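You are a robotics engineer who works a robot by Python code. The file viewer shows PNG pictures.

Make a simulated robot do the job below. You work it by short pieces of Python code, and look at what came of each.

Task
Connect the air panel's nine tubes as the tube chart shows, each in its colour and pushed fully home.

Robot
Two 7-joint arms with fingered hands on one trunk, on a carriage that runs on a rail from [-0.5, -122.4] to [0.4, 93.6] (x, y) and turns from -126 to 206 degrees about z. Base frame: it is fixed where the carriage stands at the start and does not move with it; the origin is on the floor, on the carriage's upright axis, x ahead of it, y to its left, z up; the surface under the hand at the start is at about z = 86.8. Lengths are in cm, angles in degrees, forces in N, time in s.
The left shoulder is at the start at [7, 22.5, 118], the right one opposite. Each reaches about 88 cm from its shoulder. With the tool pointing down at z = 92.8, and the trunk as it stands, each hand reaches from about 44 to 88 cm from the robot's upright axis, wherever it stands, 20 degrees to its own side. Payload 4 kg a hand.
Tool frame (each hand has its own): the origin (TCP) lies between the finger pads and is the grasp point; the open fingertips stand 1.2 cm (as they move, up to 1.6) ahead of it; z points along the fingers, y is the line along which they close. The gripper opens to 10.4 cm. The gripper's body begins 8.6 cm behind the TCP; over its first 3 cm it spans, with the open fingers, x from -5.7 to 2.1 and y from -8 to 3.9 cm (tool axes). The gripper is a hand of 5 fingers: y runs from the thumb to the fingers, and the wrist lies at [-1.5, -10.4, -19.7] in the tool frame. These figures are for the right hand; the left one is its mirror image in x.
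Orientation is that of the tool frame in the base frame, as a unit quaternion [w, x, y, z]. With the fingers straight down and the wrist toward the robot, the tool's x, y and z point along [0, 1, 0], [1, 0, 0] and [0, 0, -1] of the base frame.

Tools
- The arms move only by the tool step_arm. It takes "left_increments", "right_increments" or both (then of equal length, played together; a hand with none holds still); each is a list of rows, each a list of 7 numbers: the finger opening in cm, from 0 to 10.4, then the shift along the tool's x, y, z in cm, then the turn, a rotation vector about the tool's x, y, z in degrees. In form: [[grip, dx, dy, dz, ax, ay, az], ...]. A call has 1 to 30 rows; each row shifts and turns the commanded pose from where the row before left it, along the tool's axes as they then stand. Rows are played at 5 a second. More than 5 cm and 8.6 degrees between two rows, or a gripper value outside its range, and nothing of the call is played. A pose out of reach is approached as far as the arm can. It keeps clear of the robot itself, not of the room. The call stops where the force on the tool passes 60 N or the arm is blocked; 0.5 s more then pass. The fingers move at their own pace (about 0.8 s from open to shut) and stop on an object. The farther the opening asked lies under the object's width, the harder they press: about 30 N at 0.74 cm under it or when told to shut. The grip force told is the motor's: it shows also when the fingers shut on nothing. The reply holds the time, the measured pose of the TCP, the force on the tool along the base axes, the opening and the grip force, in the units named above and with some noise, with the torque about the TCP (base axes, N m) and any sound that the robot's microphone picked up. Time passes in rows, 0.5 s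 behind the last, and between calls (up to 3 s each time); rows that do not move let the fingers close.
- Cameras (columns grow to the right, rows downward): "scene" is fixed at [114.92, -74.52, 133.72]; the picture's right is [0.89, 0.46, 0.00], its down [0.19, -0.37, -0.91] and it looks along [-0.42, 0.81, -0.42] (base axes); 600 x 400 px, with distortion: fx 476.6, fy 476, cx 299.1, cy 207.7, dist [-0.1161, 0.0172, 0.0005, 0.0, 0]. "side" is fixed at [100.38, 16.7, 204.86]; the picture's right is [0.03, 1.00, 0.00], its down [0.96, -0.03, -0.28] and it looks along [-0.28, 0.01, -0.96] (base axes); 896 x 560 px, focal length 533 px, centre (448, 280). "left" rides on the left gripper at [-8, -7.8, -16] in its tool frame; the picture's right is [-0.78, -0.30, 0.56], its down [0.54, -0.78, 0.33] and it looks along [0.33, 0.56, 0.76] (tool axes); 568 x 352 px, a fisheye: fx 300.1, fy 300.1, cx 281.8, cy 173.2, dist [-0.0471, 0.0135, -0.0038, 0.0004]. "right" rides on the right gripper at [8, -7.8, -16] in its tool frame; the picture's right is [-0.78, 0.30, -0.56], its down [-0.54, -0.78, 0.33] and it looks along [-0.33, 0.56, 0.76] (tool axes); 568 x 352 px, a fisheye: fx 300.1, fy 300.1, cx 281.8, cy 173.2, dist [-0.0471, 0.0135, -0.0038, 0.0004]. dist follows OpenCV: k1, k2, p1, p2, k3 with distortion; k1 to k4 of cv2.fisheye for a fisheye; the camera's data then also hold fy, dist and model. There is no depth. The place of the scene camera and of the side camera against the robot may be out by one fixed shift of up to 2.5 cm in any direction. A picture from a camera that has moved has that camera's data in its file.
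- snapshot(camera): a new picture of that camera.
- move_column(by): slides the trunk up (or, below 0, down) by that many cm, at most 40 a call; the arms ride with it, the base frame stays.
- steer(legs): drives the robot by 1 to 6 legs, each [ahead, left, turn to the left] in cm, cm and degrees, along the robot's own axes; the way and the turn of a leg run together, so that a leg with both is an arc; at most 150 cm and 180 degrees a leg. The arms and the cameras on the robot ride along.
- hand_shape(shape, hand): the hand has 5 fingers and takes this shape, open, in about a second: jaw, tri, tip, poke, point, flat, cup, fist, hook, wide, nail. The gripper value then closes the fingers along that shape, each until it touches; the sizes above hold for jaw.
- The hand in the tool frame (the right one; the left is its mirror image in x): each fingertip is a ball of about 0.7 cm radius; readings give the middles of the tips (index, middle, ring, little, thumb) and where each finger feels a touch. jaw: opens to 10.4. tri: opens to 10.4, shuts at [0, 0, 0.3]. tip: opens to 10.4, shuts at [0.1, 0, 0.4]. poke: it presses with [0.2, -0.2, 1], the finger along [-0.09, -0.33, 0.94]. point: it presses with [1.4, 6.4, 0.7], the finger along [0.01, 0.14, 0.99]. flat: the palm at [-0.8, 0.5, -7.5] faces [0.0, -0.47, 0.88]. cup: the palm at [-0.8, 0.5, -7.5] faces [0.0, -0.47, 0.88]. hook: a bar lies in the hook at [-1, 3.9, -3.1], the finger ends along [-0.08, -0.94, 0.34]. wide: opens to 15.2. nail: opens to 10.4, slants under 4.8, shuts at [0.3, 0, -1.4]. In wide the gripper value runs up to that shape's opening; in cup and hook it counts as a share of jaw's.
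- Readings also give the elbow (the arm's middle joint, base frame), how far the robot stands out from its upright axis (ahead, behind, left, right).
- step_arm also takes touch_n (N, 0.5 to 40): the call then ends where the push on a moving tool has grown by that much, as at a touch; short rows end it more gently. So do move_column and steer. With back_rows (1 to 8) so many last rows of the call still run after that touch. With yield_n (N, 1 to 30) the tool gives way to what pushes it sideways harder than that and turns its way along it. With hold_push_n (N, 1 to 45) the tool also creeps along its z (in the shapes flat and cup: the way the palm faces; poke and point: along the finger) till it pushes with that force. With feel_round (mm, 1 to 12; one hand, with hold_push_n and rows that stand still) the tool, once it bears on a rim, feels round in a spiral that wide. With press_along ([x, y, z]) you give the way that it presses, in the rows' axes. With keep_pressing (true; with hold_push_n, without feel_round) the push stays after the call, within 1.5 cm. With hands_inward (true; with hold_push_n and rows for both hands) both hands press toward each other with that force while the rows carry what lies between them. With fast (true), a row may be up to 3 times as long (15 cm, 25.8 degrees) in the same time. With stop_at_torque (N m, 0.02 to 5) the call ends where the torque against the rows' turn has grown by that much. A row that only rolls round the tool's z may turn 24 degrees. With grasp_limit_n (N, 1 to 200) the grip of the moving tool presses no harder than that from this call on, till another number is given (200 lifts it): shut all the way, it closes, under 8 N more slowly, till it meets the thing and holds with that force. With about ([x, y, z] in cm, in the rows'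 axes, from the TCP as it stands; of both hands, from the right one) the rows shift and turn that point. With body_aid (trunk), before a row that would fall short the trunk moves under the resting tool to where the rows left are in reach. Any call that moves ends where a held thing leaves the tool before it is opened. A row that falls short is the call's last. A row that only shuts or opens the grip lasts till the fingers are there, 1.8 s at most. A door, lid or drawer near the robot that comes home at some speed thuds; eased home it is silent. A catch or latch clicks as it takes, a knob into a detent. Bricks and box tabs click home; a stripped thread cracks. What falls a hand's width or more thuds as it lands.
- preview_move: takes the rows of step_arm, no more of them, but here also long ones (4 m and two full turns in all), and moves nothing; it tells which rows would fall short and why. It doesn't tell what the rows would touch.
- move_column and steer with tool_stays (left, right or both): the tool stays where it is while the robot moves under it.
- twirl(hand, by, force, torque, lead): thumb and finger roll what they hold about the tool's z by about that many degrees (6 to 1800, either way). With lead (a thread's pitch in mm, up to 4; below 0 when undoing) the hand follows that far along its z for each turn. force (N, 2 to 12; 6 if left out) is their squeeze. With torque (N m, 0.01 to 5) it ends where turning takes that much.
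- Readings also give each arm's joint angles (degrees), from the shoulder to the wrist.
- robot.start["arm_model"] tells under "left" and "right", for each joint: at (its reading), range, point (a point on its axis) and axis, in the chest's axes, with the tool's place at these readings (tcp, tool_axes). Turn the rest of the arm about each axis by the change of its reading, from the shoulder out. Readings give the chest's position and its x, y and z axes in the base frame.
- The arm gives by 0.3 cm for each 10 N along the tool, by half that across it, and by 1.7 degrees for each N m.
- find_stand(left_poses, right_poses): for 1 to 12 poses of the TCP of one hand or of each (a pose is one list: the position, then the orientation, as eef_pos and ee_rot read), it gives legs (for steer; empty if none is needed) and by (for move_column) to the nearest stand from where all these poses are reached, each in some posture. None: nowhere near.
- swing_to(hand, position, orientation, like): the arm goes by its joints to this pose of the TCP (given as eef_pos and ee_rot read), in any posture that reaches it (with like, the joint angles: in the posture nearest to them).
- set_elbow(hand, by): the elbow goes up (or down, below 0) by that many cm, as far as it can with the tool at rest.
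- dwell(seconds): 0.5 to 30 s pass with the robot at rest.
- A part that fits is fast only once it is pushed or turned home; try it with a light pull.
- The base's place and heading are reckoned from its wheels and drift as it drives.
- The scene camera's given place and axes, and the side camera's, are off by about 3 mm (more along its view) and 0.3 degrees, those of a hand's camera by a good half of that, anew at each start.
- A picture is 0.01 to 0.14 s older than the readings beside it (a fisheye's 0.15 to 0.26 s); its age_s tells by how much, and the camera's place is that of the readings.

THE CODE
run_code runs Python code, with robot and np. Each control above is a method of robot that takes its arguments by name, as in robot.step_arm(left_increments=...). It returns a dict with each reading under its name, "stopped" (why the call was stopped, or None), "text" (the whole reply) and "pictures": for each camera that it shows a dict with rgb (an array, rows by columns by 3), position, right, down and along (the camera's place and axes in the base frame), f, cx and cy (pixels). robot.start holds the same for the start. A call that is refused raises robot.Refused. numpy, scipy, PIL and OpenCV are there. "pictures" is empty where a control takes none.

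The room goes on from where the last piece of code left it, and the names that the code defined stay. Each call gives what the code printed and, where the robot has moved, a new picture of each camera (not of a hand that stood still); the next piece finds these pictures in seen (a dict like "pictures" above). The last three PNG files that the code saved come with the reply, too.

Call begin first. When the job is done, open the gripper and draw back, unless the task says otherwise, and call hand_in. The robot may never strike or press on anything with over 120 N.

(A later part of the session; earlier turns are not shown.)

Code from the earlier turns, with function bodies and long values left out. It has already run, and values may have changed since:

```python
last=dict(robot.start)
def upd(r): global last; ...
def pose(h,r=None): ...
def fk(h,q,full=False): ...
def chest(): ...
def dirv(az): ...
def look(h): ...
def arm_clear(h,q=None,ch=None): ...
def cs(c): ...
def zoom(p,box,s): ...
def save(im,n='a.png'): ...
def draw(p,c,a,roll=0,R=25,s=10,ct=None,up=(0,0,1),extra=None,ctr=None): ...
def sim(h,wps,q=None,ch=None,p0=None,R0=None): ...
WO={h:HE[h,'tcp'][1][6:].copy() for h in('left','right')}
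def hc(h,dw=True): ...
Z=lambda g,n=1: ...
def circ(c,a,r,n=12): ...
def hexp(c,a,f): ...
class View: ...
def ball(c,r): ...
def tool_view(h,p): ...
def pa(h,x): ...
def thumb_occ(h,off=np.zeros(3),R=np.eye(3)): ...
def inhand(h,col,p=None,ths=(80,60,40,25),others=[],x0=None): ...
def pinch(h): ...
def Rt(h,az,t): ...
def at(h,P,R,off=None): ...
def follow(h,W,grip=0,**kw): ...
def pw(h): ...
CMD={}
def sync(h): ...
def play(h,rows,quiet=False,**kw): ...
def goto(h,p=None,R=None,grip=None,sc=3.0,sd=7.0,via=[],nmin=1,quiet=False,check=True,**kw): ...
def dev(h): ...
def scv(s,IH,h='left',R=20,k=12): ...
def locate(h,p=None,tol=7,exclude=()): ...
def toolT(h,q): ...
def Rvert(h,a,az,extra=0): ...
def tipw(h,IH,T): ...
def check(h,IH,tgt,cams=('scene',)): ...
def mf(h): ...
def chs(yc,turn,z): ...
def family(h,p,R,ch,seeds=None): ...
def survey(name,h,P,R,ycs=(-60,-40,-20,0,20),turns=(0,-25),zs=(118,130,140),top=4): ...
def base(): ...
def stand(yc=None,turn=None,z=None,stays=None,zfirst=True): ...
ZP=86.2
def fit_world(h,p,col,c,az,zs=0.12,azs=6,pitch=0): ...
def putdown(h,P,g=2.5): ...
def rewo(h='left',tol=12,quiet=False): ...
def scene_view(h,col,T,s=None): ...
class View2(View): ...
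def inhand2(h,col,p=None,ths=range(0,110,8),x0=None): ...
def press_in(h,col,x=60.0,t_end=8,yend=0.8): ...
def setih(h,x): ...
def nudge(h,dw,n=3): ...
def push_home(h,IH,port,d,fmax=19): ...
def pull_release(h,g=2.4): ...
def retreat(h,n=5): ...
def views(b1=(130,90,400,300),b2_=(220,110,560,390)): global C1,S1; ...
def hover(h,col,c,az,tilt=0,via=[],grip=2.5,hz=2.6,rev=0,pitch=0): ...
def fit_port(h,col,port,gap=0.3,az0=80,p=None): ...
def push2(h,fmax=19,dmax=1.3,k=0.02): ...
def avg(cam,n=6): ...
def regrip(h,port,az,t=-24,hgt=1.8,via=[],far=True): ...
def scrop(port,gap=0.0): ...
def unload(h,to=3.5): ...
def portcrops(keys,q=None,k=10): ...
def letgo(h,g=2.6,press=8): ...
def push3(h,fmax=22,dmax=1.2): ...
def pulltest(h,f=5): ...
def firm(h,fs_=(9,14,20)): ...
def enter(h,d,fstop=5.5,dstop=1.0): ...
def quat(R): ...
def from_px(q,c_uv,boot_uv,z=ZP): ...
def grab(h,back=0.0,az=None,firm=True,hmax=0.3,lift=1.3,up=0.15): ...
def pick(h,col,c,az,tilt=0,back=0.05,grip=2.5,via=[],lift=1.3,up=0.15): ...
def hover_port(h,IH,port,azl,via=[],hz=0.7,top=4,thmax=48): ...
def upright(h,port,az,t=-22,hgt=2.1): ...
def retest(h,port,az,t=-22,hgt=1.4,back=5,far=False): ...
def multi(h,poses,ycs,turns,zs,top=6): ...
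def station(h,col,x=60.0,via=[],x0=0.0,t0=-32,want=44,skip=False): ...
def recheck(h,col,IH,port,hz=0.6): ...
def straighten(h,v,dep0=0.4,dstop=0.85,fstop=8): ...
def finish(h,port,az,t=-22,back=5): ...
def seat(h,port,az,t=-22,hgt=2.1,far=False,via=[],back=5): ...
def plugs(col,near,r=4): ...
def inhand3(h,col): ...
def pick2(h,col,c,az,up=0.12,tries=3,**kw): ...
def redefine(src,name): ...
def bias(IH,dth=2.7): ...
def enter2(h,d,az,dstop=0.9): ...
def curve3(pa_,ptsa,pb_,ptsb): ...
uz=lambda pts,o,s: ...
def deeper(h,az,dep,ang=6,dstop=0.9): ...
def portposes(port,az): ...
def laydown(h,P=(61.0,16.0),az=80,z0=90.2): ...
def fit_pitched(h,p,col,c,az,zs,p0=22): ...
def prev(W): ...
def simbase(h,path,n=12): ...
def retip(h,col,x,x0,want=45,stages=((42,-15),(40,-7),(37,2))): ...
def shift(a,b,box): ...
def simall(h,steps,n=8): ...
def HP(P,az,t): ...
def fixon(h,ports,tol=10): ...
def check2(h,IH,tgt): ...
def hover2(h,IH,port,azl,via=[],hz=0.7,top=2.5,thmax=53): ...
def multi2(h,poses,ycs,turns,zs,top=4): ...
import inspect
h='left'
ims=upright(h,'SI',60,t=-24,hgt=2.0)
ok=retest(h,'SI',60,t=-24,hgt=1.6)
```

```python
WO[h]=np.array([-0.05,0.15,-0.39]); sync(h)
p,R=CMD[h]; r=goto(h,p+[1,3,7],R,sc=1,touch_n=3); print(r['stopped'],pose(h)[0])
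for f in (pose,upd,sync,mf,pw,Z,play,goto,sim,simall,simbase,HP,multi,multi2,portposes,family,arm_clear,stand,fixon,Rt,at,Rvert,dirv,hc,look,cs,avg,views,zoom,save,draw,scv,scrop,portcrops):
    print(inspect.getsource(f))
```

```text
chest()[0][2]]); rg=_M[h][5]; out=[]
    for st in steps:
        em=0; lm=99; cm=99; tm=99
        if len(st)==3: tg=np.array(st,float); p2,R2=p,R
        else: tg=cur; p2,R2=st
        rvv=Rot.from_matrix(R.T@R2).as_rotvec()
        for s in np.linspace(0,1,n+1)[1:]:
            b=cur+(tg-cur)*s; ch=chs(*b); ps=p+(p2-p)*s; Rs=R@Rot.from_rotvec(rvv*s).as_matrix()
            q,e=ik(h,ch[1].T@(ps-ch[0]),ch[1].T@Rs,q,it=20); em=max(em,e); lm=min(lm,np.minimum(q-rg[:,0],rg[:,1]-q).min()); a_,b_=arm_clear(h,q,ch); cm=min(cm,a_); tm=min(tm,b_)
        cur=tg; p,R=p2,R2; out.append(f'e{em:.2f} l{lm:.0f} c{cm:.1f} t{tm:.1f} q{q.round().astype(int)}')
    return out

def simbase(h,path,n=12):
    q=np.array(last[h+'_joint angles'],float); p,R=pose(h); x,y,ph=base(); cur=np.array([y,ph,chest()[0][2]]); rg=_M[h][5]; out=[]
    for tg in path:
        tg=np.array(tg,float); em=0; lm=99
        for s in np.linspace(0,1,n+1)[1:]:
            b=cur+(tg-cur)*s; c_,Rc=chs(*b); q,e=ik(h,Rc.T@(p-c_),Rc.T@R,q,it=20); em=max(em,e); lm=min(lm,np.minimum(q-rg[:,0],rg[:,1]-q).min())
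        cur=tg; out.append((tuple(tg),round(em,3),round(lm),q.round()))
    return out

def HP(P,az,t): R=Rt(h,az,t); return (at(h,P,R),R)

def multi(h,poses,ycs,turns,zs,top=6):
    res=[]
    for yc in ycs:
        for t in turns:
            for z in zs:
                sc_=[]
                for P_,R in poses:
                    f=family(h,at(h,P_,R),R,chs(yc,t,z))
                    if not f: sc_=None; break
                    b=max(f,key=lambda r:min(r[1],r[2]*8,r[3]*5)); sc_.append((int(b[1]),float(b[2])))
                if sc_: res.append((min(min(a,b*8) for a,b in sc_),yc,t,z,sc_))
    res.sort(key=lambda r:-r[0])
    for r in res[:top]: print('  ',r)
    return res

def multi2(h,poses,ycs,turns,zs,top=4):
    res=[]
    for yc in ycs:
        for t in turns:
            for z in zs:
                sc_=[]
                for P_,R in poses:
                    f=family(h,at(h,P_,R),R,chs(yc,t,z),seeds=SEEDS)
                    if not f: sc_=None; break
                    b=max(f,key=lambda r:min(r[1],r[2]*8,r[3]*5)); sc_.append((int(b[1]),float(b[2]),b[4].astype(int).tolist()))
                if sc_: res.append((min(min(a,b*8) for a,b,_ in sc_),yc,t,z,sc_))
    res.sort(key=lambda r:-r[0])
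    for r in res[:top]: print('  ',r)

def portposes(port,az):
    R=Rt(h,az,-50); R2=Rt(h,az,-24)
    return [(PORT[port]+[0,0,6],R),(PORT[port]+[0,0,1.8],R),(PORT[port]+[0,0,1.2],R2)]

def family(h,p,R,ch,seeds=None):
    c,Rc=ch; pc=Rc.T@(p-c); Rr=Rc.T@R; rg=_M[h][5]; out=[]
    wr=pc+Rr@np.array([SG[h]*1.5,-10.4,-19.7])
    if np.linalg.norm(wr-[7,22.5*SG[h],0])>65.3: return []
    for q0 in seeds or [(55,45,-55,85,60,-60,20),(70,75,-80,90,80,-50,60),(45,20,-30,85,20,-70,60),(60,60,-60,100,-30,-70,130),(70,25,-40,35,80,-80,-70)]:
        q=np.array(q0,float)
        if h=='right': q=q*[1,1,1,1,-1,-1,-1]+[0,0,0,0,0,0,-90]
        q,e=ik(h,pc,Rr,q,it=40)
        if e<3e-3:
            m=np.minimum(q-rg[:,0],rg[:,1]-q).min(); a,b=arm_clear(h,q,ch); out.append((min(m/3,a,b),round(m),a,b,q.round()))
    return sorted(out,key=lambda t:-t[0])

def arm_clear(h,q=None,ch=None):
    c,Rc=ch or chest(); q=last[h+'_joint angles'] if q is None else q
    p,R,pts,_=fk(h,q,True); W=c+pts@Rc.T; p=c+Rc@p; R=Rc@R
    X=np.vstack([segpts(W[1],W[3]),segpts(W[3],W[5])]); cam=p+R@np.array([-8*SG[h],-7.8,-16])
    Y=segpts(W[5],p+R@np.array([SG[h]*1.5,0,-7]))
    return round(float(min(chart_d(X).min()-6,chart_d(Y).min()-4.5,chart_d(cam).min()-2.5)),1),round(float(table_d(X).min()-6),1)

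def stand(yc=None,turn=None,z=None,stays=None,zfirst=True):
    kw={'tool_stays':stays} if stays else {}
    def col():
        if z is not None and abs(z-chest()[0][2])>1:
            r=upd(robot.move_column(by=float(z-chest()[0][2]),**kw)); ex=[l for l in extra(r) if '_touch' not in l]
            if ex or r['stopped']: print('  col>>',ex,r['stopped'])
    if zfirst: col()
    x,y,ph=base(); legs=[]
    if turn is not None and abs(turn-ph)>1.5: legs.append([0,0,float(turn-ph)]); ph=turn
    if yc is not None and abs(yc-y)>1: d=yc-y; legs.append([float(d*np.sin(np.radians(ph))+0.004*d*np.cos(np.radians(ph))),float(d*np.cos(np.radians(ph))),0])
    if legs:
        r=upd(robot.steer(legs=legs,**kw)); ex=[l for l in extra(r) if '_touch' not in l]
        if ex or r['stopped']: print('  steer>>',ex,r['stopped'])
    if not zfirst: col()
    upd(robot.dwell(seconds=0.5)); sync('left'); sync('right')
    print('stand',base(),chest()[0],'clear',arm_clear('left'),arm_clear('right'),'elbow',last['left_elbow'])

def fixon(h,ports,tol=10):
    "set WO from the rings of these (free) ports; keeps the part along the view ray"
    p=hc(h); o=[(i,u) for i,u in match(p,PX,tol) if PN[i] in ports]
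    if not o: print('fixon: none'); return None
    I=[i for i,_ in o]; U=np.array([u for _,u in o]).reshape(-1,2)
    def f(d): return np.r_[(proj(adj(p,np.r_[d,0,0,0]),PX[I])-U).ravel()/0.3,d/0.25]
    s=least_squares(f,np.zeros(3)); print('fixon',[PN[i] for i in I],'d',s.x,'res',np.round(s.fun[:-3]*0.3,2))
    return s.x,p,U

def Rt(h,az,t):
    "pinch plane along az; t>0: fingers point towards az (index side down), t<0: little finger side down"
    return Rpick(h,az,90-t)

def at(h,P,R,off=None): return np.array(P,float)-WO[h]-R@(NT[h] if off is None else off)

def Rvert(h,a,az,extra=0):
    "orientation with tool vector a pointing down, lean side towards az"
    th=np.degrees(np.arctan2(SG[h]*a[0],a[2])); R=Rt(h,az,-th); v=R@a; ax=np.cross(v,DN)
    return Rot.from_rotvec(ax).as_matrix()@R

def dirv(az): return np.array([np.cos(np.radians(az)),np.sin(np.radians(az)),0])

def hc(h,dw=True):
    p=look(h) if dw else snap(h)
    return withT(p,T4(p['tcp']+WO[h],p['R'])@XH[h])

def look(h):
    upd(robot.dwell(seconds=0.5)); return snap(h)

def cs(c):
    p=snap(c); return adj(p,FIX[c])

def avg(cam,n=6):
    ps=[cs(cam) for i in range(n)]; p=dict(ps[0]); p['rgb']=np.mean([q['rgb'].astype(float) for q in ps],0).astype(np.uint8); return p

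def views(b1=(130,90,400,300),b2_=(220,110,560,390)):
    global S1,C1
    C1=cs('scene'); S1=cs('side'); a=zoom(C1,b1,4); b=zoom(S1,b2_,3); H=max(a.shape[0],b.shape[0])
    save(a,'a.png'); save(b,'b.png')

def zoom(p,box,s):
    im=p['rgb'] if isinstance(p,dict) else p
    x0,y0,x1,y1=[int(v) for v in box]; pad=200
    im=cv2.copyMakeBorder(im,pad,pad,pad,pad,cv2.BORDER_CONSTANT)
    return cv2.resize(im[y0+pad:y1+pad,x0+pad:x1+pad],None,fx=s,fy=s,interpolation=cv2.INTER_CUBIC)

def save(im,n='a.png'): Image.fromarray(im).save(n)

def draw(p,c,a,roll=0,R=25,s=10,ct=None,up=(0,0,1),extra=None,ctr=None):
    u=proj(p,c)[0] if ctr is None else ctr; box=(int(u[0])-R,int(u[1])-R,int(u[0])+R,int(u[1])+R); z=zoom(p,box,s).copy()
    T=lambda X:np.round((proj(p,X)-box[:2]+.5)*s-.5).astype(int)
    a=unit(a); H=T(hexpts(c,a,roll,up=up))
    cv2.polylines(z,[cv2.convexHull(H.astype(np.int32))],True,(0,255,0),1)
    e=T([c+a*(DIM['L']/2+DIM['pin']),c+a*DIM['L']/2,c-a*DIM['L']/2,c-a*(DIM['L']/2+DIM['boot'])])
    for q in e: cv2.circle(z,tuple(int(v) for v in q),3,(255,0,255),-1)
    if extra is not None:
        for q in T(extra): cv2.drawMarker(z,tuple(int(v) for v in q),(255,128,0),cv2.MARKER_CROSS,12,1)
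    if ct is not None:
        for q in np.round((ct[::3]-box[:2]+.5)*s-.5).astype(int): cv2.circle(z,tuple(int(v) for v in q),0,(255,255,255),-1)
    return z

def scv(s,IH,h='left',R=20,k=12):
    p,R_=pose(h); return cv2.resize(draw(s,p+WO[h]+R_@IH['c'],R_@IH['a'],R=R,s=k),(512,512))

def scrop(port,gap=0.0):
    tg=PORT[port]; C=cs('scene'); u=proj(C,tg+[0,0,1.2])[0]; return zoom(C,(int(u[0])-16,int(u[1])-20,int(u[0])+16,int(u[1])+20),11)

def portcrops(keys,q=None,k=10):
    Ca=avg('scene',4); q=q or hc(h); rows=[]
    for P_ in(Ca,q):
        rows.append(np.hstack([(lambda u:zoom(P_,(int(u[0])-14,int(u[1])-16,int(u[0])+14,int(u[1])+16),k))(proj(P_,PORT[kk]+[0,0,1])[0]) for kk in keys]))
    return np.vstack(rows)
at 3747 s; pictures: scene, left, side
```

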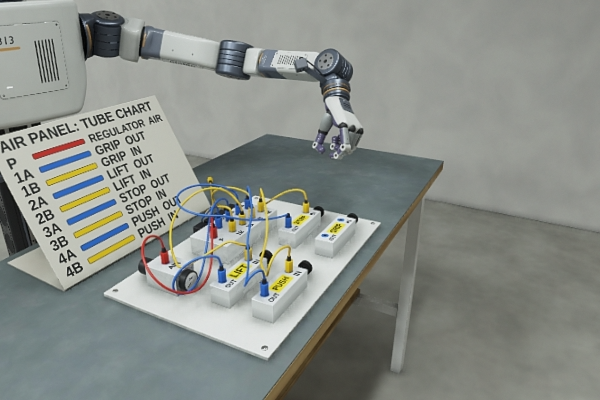

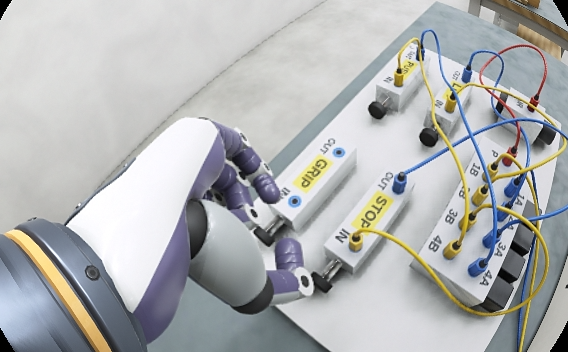

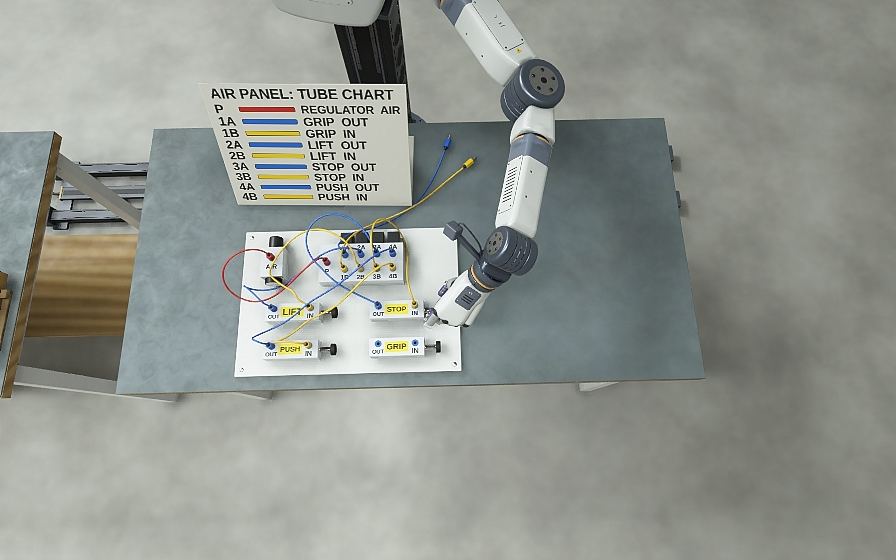

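```python
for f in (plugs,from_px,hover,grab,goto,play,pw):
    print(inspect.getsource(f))
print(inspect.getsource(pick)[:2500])
S1=avg('side',4); C1=avg('scene',4)
save(zoom(S1,(280,120,500,330),5),'a.png'); save(zoom(C1,(140,160,380,300),5),'b.png'); save(zoom(look(h),(330,0,568,352),3),'c.png')
```

```text
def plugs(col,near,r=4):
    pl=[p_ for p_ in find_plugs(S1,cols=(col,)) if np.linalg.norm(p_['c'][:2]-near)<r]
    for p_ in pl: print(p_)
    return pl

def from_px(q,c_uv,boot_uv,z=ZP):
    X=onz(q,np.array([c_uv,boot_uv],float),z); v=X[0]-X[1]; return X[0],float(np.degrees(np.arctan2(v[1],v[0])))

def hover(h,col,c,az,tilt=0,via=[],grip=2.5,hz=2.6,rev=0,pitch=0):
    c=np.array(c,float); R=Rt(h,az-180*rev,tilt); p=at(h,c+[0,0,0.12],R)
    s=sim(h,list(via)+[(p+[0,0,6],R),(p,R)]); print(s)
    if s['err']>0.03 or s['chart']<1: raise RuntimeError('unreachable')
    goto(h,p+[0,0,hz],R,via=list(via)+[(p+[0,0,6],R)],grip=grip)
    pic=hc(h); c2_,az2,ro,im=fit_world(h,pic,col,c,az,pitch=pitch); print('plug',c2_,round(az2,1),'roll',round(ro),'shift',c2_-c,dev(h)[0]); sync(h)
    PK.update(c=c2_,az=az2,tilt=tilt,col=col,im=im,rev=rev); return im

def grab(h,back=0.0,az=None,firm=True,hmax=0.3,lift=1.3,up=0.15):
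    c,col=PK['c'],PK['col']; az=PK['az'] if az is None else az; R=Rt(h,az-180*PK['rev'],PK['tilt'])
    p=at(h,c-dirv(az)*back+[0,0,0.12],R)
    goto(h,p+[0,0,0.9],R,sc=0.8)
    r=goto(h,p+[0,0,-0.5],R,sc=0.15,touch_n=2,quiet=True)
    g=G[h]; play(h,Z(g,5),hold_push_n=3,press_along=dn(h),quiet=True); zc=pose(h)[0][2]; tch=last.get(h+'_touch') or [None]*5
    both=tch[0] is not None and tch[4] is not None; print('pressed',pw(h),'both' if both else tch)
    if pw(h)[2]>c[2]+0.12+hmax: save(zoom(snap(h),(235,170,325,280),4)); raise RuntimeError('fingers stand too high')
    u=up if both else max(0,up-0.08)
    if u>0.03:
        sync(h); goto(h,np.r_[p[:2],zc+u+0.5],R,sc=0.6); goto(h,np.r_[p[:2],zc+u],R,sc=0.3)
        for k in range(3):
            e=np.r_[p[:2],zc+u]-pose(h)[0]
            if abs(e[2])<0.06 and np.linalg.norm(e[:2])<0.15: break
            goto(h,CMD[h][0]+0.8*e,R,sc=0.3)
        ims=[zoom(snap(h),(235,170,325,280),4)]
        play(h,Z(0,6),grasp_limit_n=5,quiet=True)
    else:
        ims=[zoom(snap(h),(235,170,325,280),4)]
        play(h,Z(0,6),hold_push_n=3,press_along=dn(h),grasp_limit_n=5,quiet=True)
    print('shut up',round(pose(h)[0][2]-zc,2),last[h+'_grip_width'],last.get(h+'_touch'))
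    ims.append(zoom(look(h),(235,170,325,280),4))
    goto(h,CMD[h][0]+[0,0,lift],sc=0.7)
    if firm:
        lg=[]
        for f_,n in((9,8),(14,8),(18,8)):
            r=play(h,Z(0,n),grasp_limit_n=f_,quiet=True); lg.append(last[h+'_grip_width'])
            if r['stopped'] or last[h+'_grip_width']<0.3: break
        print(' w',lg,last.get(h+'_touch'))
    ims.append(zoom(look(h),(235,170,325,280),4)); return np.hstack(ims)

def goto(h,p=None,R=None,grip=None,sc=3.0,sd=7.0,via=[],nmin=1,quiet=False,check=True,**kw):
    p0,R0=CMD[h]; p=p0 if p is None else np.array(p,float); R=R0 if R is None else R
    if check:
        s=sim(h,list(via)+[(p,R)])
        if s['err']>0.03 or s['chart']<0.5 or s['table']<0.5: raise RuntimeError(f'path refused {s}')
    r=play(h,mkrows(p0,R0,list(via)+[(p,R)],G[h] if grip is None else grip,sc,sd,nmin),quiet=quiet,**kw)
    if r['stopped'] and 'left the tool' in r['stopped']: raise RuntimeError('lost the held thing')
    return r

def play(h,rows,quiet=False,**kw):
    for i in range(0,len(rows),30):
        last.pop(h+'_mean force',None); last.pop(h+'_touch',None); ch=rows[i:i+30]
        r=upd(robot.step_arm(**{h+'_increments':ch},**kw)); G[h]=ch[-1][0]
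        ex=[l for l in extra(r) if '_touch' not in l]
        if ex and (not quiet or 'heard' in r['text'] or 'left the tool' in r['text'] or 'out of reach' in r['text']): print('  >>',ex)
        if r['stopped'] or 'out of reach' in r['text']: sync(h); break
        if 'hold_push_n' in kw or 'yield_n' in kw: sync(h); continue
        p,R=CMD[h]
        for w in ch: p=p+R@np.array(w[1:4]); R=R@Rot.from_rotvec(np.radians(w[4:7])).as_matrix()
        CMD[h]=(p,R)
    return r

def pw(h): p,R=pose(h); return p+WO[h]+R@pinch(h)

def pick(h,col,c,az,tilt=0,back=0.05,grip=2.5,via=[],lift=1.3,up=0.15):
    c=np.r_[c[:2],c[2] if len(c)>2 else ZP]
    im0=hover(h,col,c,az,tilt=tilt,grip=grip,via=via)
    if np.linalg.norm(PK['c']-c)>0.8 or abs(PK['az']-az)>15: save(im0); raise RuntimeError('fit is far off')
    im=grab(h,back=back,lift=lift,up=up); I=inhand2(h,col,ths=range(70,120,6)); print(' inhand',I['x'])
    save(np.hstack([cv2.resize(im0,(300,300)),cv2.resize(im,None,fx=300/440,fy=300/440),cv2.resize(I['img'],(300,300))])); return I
at 3747 s; pictures: scene, side, a.png, b.png, c.png
```

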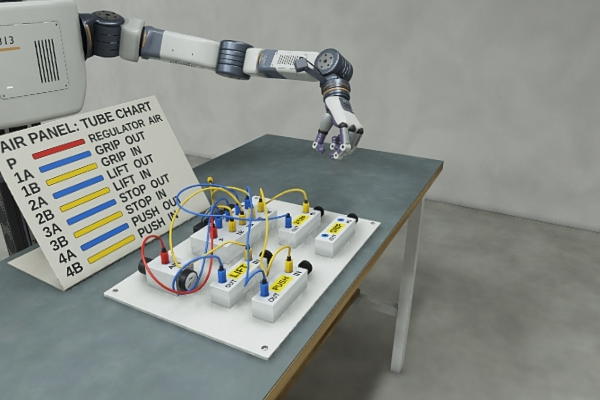

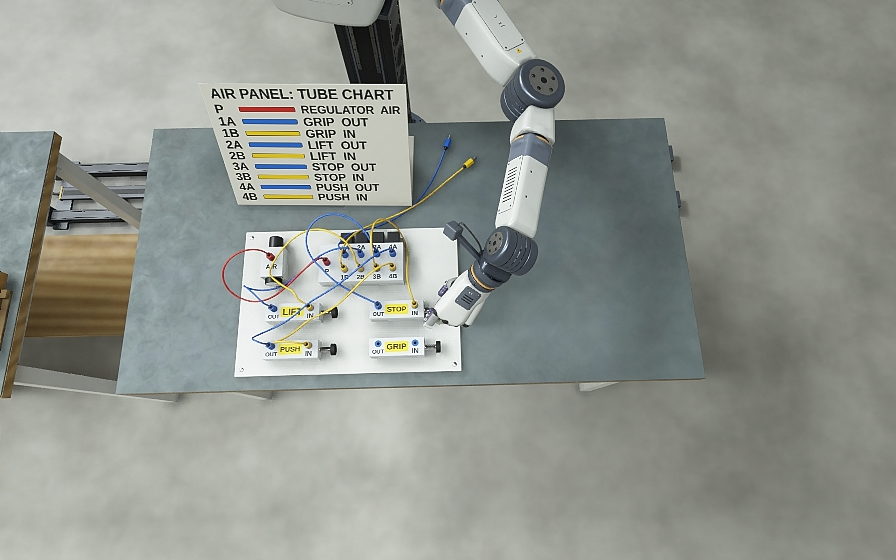

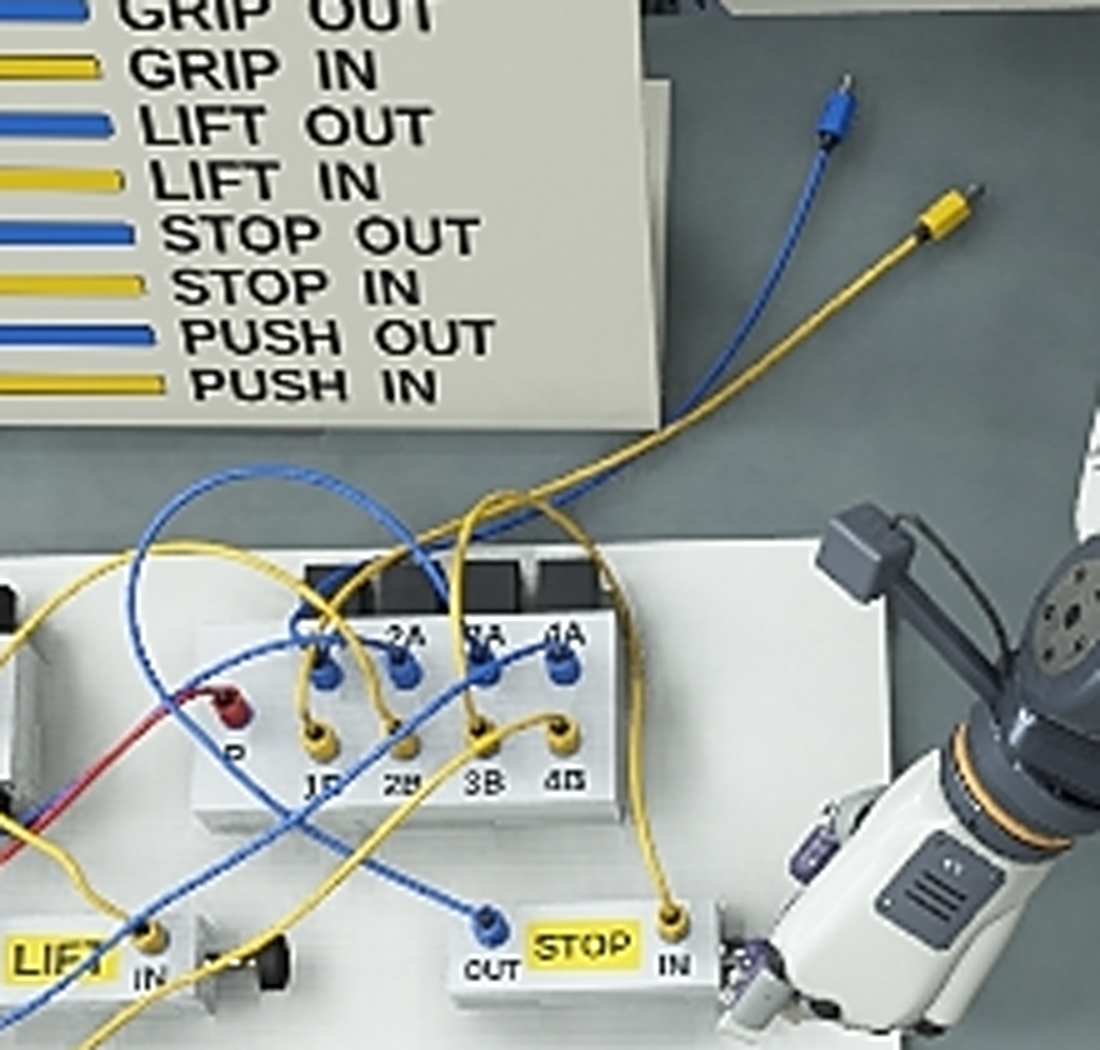

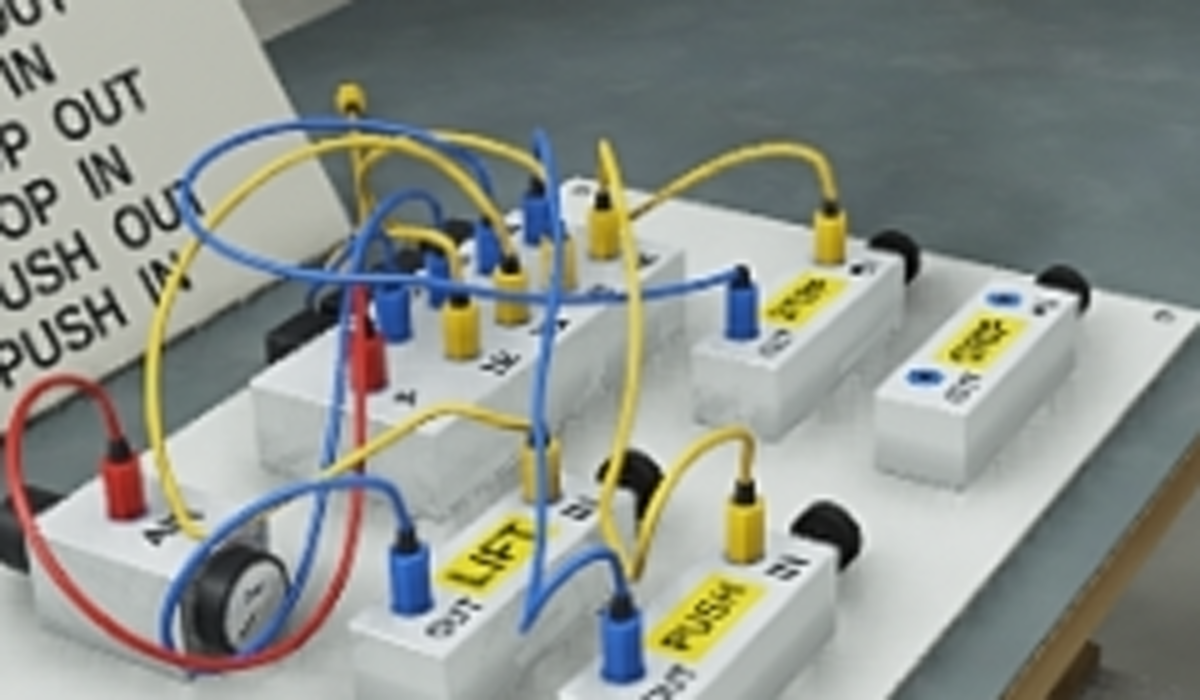

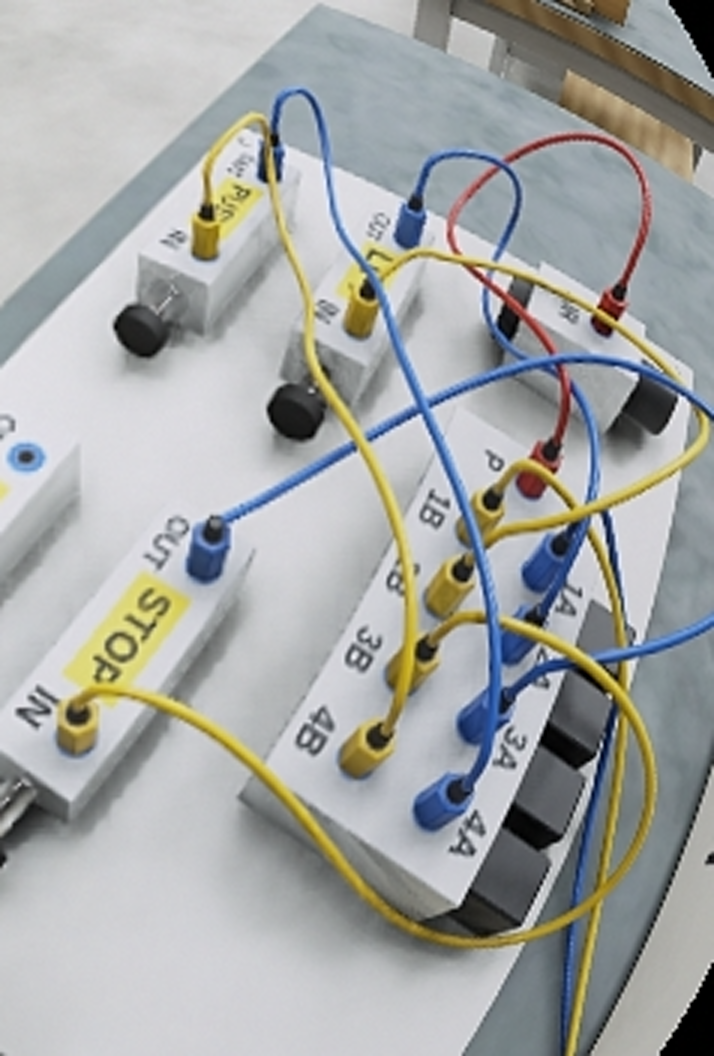

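```python
pb=plugs('blue',[30.7,19.6]); py=plugs('yellow',[36.5,25])
print(last['left_joint angles'],base(),chest()[0]); print({k:v for k,v in last.items() if k.startswith('left_') and 'tip' in k})
poses=[([30.7,19.6,ZP],Rt(h,-25,0)),([36.5,25,ZP],Rt(h,-55,0)),([51,28,ZP],Rt(h,-85,0)),([43,27,ZP],Rt(h,-78,0))]
import time; t0=time.time()
multi2(h,poses,[25,35,45,55],[-50,-62,-75,-90],[120,127],top=8); print(time.time()-t0)
```

```text
{'col': 'blue', 'c': array([30.51, 19.82, 86.25]), 'az': 162, 'q': np.float64(1.5), 'A': 54}
{'col': 'yellow', 'c': array([36.22, 25.01, 86.25]), 'az': 132, 'q': np.float64(1.1), 'A': 59}
[67.4, 50.6, -59.0, 55.2, 103.4, -62.2, -15.0] [  0.09  -4.07 -13.8 ] [  0.04  -4.01 126.16]
{'left_fingertips': [[-0.17, 1.98, -1.29], [0.86, -0.38, -4.67], [2.5, -0.62, -5.52], [3.59, -0.83, -6.25], [-0.21, -2.1, -1.5]]}
   (33, 55, -62, 127, [(33, 8.1, [38, 47, -66, 111, 49, -49, 7]), (40, 9.4, [39, 55, -63, 104, 87, -53, -50]), (38, 12.4, [56, 55, -76, 75, 113, -77, -104]), (50, 10.1, [53, 57, -77, 90, 109, -65, -87])])
   (30, 55, -50, 127, [(42, 8.1, [45, 32, -71, 102, 53, -53, -2]), (50, 9.4, [47, 39, -68, 94, 86, -61, -54]), (30, 12.4, [61, 35, -76, 61, 107, -85, -106]), (42, 10.1, [57, 38, -77, 79, 104, -73, -88])])
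   (26, 45, -50, 127, [(26, 8.1, [36, 46, -69, 118, 48, -51, 1]), (34, 9.4, [38, 54, -66, 110, 86, -56, -54]), (34, 12.4, [55, 52, -76, 80, 109, -81, -106]), (46, 10.1, [53, 54, -77, 96, 105, -69, -88])])
   (26, 55, -62, 120, [(26, 8.1, [44, 49, -63, 118, 54, -57, 10]), (33, 9.4, [44, 59, -59, 111, 90, -59, -44]), (32, 12.4, [60, 59, -72, 82, 113, -83, -98]), (44, 10.1, [57, 60, -73, 97, 110, -71, -80])])
   (25, 55, -50, 120, [(35, 8.1, [50, 33, -68, 109, 57, -61, 2]), (43, 9.4, [51, 41, -65, 101, 88, -67, -47]), (25, 12.4, [65, 39, -72, 69, 108, -90, -99]), (37, 10.1, [61, 41, -73, 86, 106, -78, -81])])
   (24, 55, -75, 127, [(24, 8.1, [28, 64, -61, 120, 43, -42, 19]), (32, 9.4, [27, 75, -60, 112, 93, -39, -50]), (41, 12.4, [28, 73, -50, 84, 115, -74, -105]), (45, 10.1, [27, 74, -54, 99, 111, -60, -88])])
   (18, 45, -50, 120, [(18, 8.1, [48, 50, -73, 126, 55, -55, 8]), (27, 9.4, [37, 55, -54, 117, 87, -67, -48]), (28, 12.4, [59, 56, -72, 87, 111, -87, -99]), (40, 10.1, [57, 58, -73, 103, 107, -75, -82])])
   (18, 45, -62, 127, [(18, 8.1, [8, 53, -41, 126, 44, -53, -1]), (26, 9.4, [28, 71, -62, 118, 89, -44, -53]), (43, 12.4, [50, 71, -78, 89, 116, -72, -108]), (40, 10.1, [30, 70, -57, 104, 105, -65, -88])])
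5.336207866668701
at 3747 s; pictures: none, as the robot has not moved
```

```python
print(pose('right')[0],last['right_elbow'],last['right_joint angles'],arm_clear('right'))
steps=[HP([62,30,104],50,-10),(15,-30,127),HP([52,32,104],10,0),(35,-50,127),HP([45,28,102],-25,0),(55,-62,127),HP([38,26,98],-50,0),HP([36.2,25,ZP],-50,0),HP([51,28,90],-85,0),HP([51,28,ZP],-85,0),HP([31,20,95],-20,0),HP([30.5,19.8,ZP],-20,0),HP([43,27,90],-78,0)]
for s_,o in zip(steps,simall(h,steps)): print(s_ if len(s_)==3 else s_[0].round(),o)
qr=np.array(last['right_joint angles'],float)
for st in [(15,-30,127),(35,-50,127),(55,-62,127)]:
    ch=chs(*st); p_,R_=fk('right',qr)[:2]; print(st,ch[0]+ch[1]@p_,arm_clear('right',qr,ch))
```

```text
[ 18.28 -67.83 123.42] [-16.32, -56.58, 123.95] [105.2, 111.0, -67.9, 112.7, -94.8, 90.9, -159.3] (26.9, 39.4)
[ 62.  30. 103.] e0.00 l53 c13.7 t25.7 q[ 55  82 -57  85 111 -59 -29]
(15, -30, 127) e0.00 l34 c18.1 t29.3 q[ 49  96 -61 110  98 -40   3]
[ 52.  32. 103.] e0.00 l25 c22.6 t29.3 q[ 53 106 -69 119 121 -45 -51]
(35, -50, 127) e0.00 l12 c23.5 t29.9 q[ 45 111 -64 132  97 -30 -11]
[ 45.  28. 101.] e0.00 l12 c15.2 t27.9 q[ 47  98 -63 131 108 -44 -43]
(55, -62, 127) e0.00 l13 c15.2 t27.9 q[ 51  78 -59 120  90 -52 -17]
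[38. 26. 97.] e0.00 l25 c9.6 t23.9 q[ 51  65 -62 116  94 -58 -37]
[36. 25. 85.] e0.00 l29 c9.1 t12.1 q[ 42  57 -68 106  85 -48 -43]
[51. 28. 89.] e0.00 l31 c9.2 t12.5 q[ 52  56 -64  79 109 -84 -99]
[51. 28. 85.] e0.00 l32 c12.4 t12.1 q[  49   54  -65   75  108  -81 -103]
[31. 20. 94.] e0.00 l22 c5.6 t13.2 q[ 50  52 -68 122  52 -57  20]
[31. 20. 85.] e0.00 l23 c5.8 t12.1 q[ 42  48 -72 113  43 -48  19]
[43. 27. 89.] e0.00 l32 c7.5 t12.5 q[ 56  59 -76  94 110 -68 -83]
(15, -30, 127) [ -0.17 -51.31 124.16] (33.3, 43.7)
(35, -50, 127) [-22.84 -27.26 124.16] (40.7, 48.5)
(55, -62, 127) [-35.28  -1.15 124.16] (51.3, 51.1)
at 3747 s; pictures: none, as the robot has not moved
```

```python
steps=[HP([64,30,104],50,-10),(15,-25,127),HP([62,30,104],10,0),(35,-42,127),HP([56,29,104],-20,0),(55,-62,127),HP([38,26,98],-50,0),HP([36.2,25,ZP],-50,0)]
res=simall(h,steps)
for s_,o in zip(steps,res): print(s_ if len(s_)==3 else s_[0].round(),o)
if all(o.startswith('e0.00') for o in res):
    for s_ in steps[:6]:
        if len(s_)==3: stand(*s_,stays='left')
        else: goto(h,*s_,grip=2.5)
        print(last['left_joint angles'])
```

```text
[ 64.  30. 103.] e0.00 l53 c13.6 t25.7 q[ 57  78 -56  80 110 -61 -29]
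(15, -25, 127) e0.00 l41 c18.1 t29.3 q[ 54  84 -60 103  93 -48   3]
[ 62.  30. 103.] e0.00 l42 c24.4 t29.3 q[ 55  80 -57  96 110 -62 -47]
(35, -42, 127) e0.00 l37 c25.5 t29.9 q[ 55  83 -59 107  97 -51 -20]
[ 56.  29. 103.] e0.00 l36 c23.1 t29.9 q[ 55  80 -58 108 110 -63 -49]
(55, -62, 127) e0.00 l36 c23.1 t29.9 q[ 55  81 -59 104 104 -56 -33]
[38. 26. 97.] e0.00 l28 c9.6 t23.9 q[ 53  65 -64 116  94 -57 -37]
[36. 25. 85.] e0.00 l29 c9.1 t12.1 q[ 44  58 -71 106  86 -47 -42]
[55.4, 77.9, -54.1, 80.7, 108.7, -61.9, -28.5]
stand [  0.33  14.52 -25.4 ] [  0.07  15.02 125.92] clear (23.8, 29.5) (31.1, 41.7) elbow [34.64, 60.62, 123.66]
[49.7, 84.0, -52.8, 103.8, 92.5, -50.5, 4.9]
[49.5, 79.5, -49.3, 96.9, 108.8, -63.6, -45.7]
stand [  0.22  35.43 -42.  ] [  0.02  35.68 127.18] clear (28.3, 29.8) (37.9, 46.7) elbow [47.03, 68.84, 122.89]
[41.2, 80.9, -44.1, 107.3, 93.4, -53.7, -18.4]
[41.6, 76.7, -42.3, 107.8, 106.4, -65.7, -46.5]
stand [  0.34  55.3  -61.3 ] [  0.3   55.35 127.21] clear (23.4, 28.5) (51.1, 51.0) elbow [55.62, 69.81, 121.19]
[36.9, 77.4, -36.7, 104.1, 98.6, -60.6, -31.4]
at 3776 s; pictures: scene, right, left, side
```

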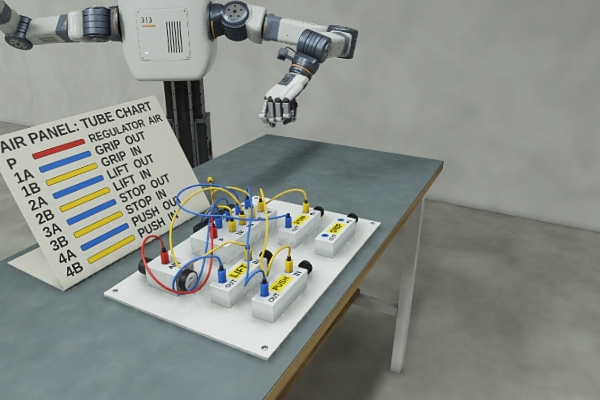

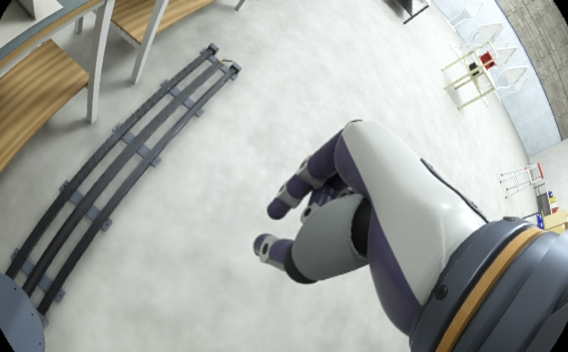

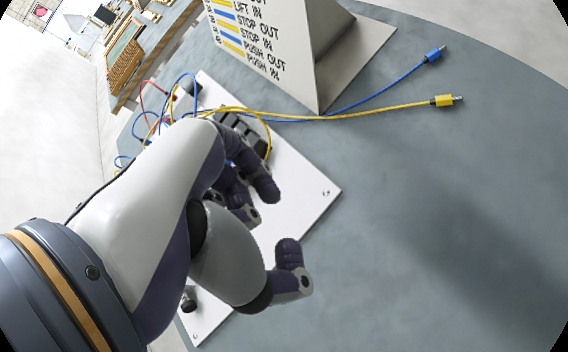

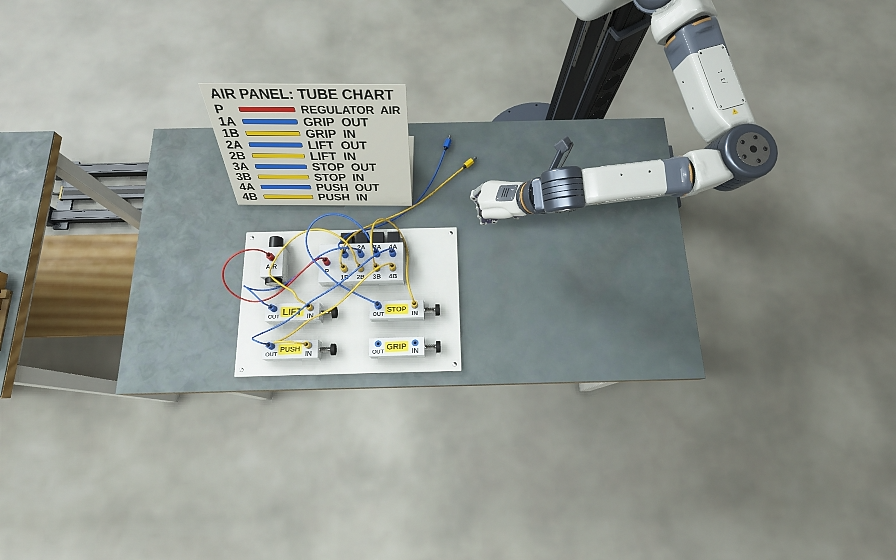

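```python
im=hover(h,'yellow',[36.22,25.01,ZP],132,rev=1,via=[HP([42,27,100],-40,0)]); save(im)
```

```text
{'err': 0.0, 'lim': 28, 'chart': 8.7, 'table': 12.2, 'q': array([ 30.,  52., -53., 106.,  78., -55., -41.])}
plug [36.1  24.96 86.18] 129.4 roll 4 shift [-0.12 -0.05 -0.02] [-0.08  0.02 -0.08]
at 3779 s; pictures: scene, left, side, a.png
```

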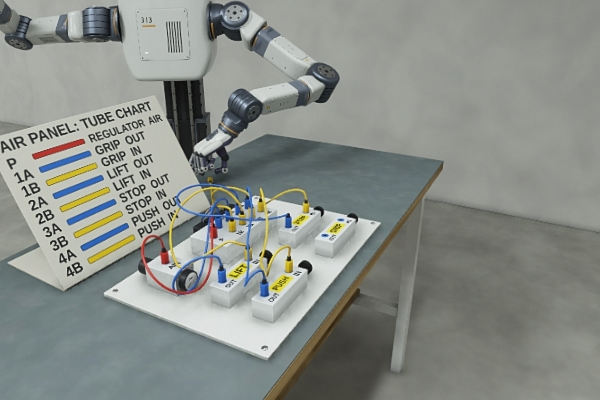

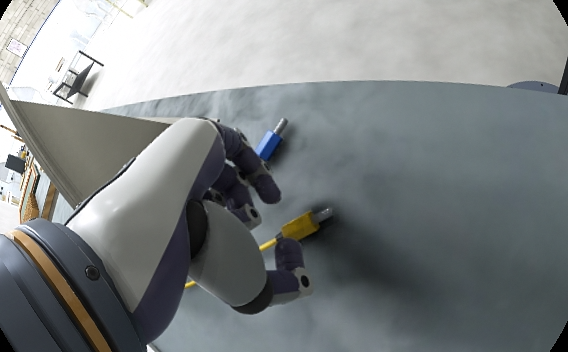

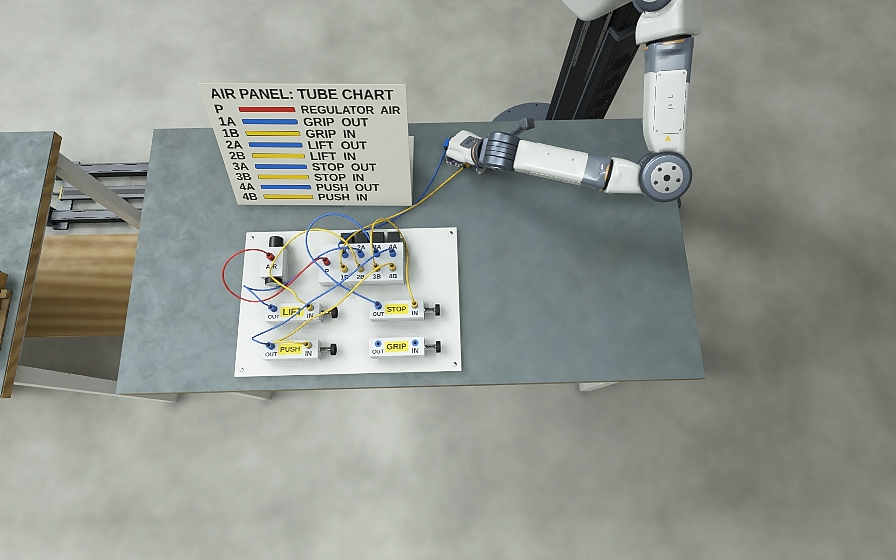

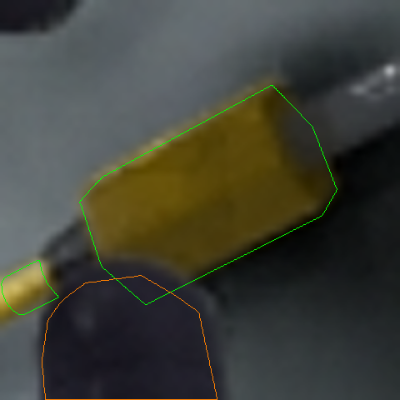

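```python
im=grab(h,back=0.0,up=0.07); save(im)
if last[h+'_grip_width']>0.4:
    goto(h,*HP([50.0,29.3,88.0],-85,0),via=[HP([43,28.2,88.2],-68,0)],sc=1.2,sd=4)
    print(mf(h),last[h+'_grip_width'])
    putdown(h,[50.0,29.3,ZP+0.12]); 
    goto(h,*HP([50,29.3,93],-80,0),sc=1.5)
```

```text
pressed [36.28 24.96 86.39] both
shut up 0.01 1.03 [[-0.29, 0.79, -1.37], None, None, None, [-0.25, -0.89, -1.25]]
 w [0.73, 0.69, 0.67] [[-0.28, 0.52, -1.19], None, None, None, [-0.29, -0.9, -1.28]]
[ 0.39 -0.02 -0.46] 0.62
down at [50.25 29.16 86.52]
at 3805 s; pictures: scene, left, side, a.png
```

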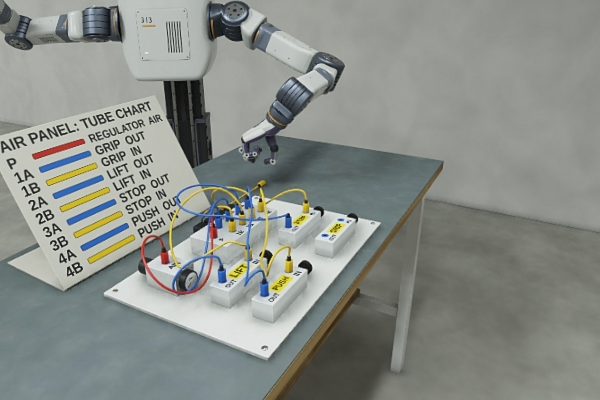

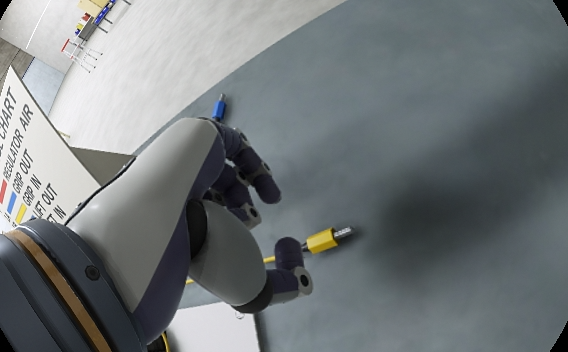

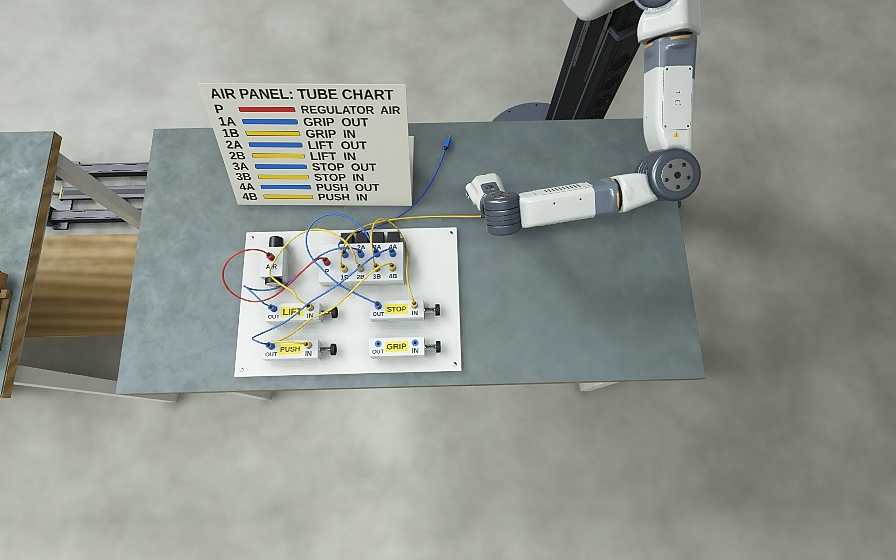

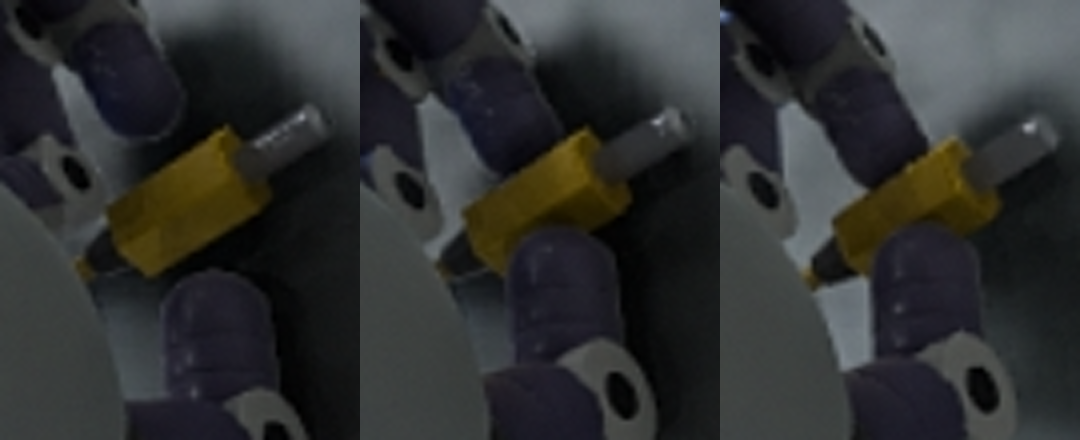

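```python
im=hover(h,'blue',[30.45,19.8,ZP],160,rev=1,via=[HP([38,26,96],-45,0)]); save(im)
```

```text
{'err': 0.001, 'lim': 25, 'chart': 6.4, 'table': 11.9, 'q': array([ 29.,  42., -56., 112.,  42., -56.,   8.])}
plug [30.66 19.95 86.16] 160.6 roll 7 shift [ 0.21  0.15 -0.04] [ 0.21  0.19 -0.07]
at 3808 s; pictures: scene, left, side, a.png
```

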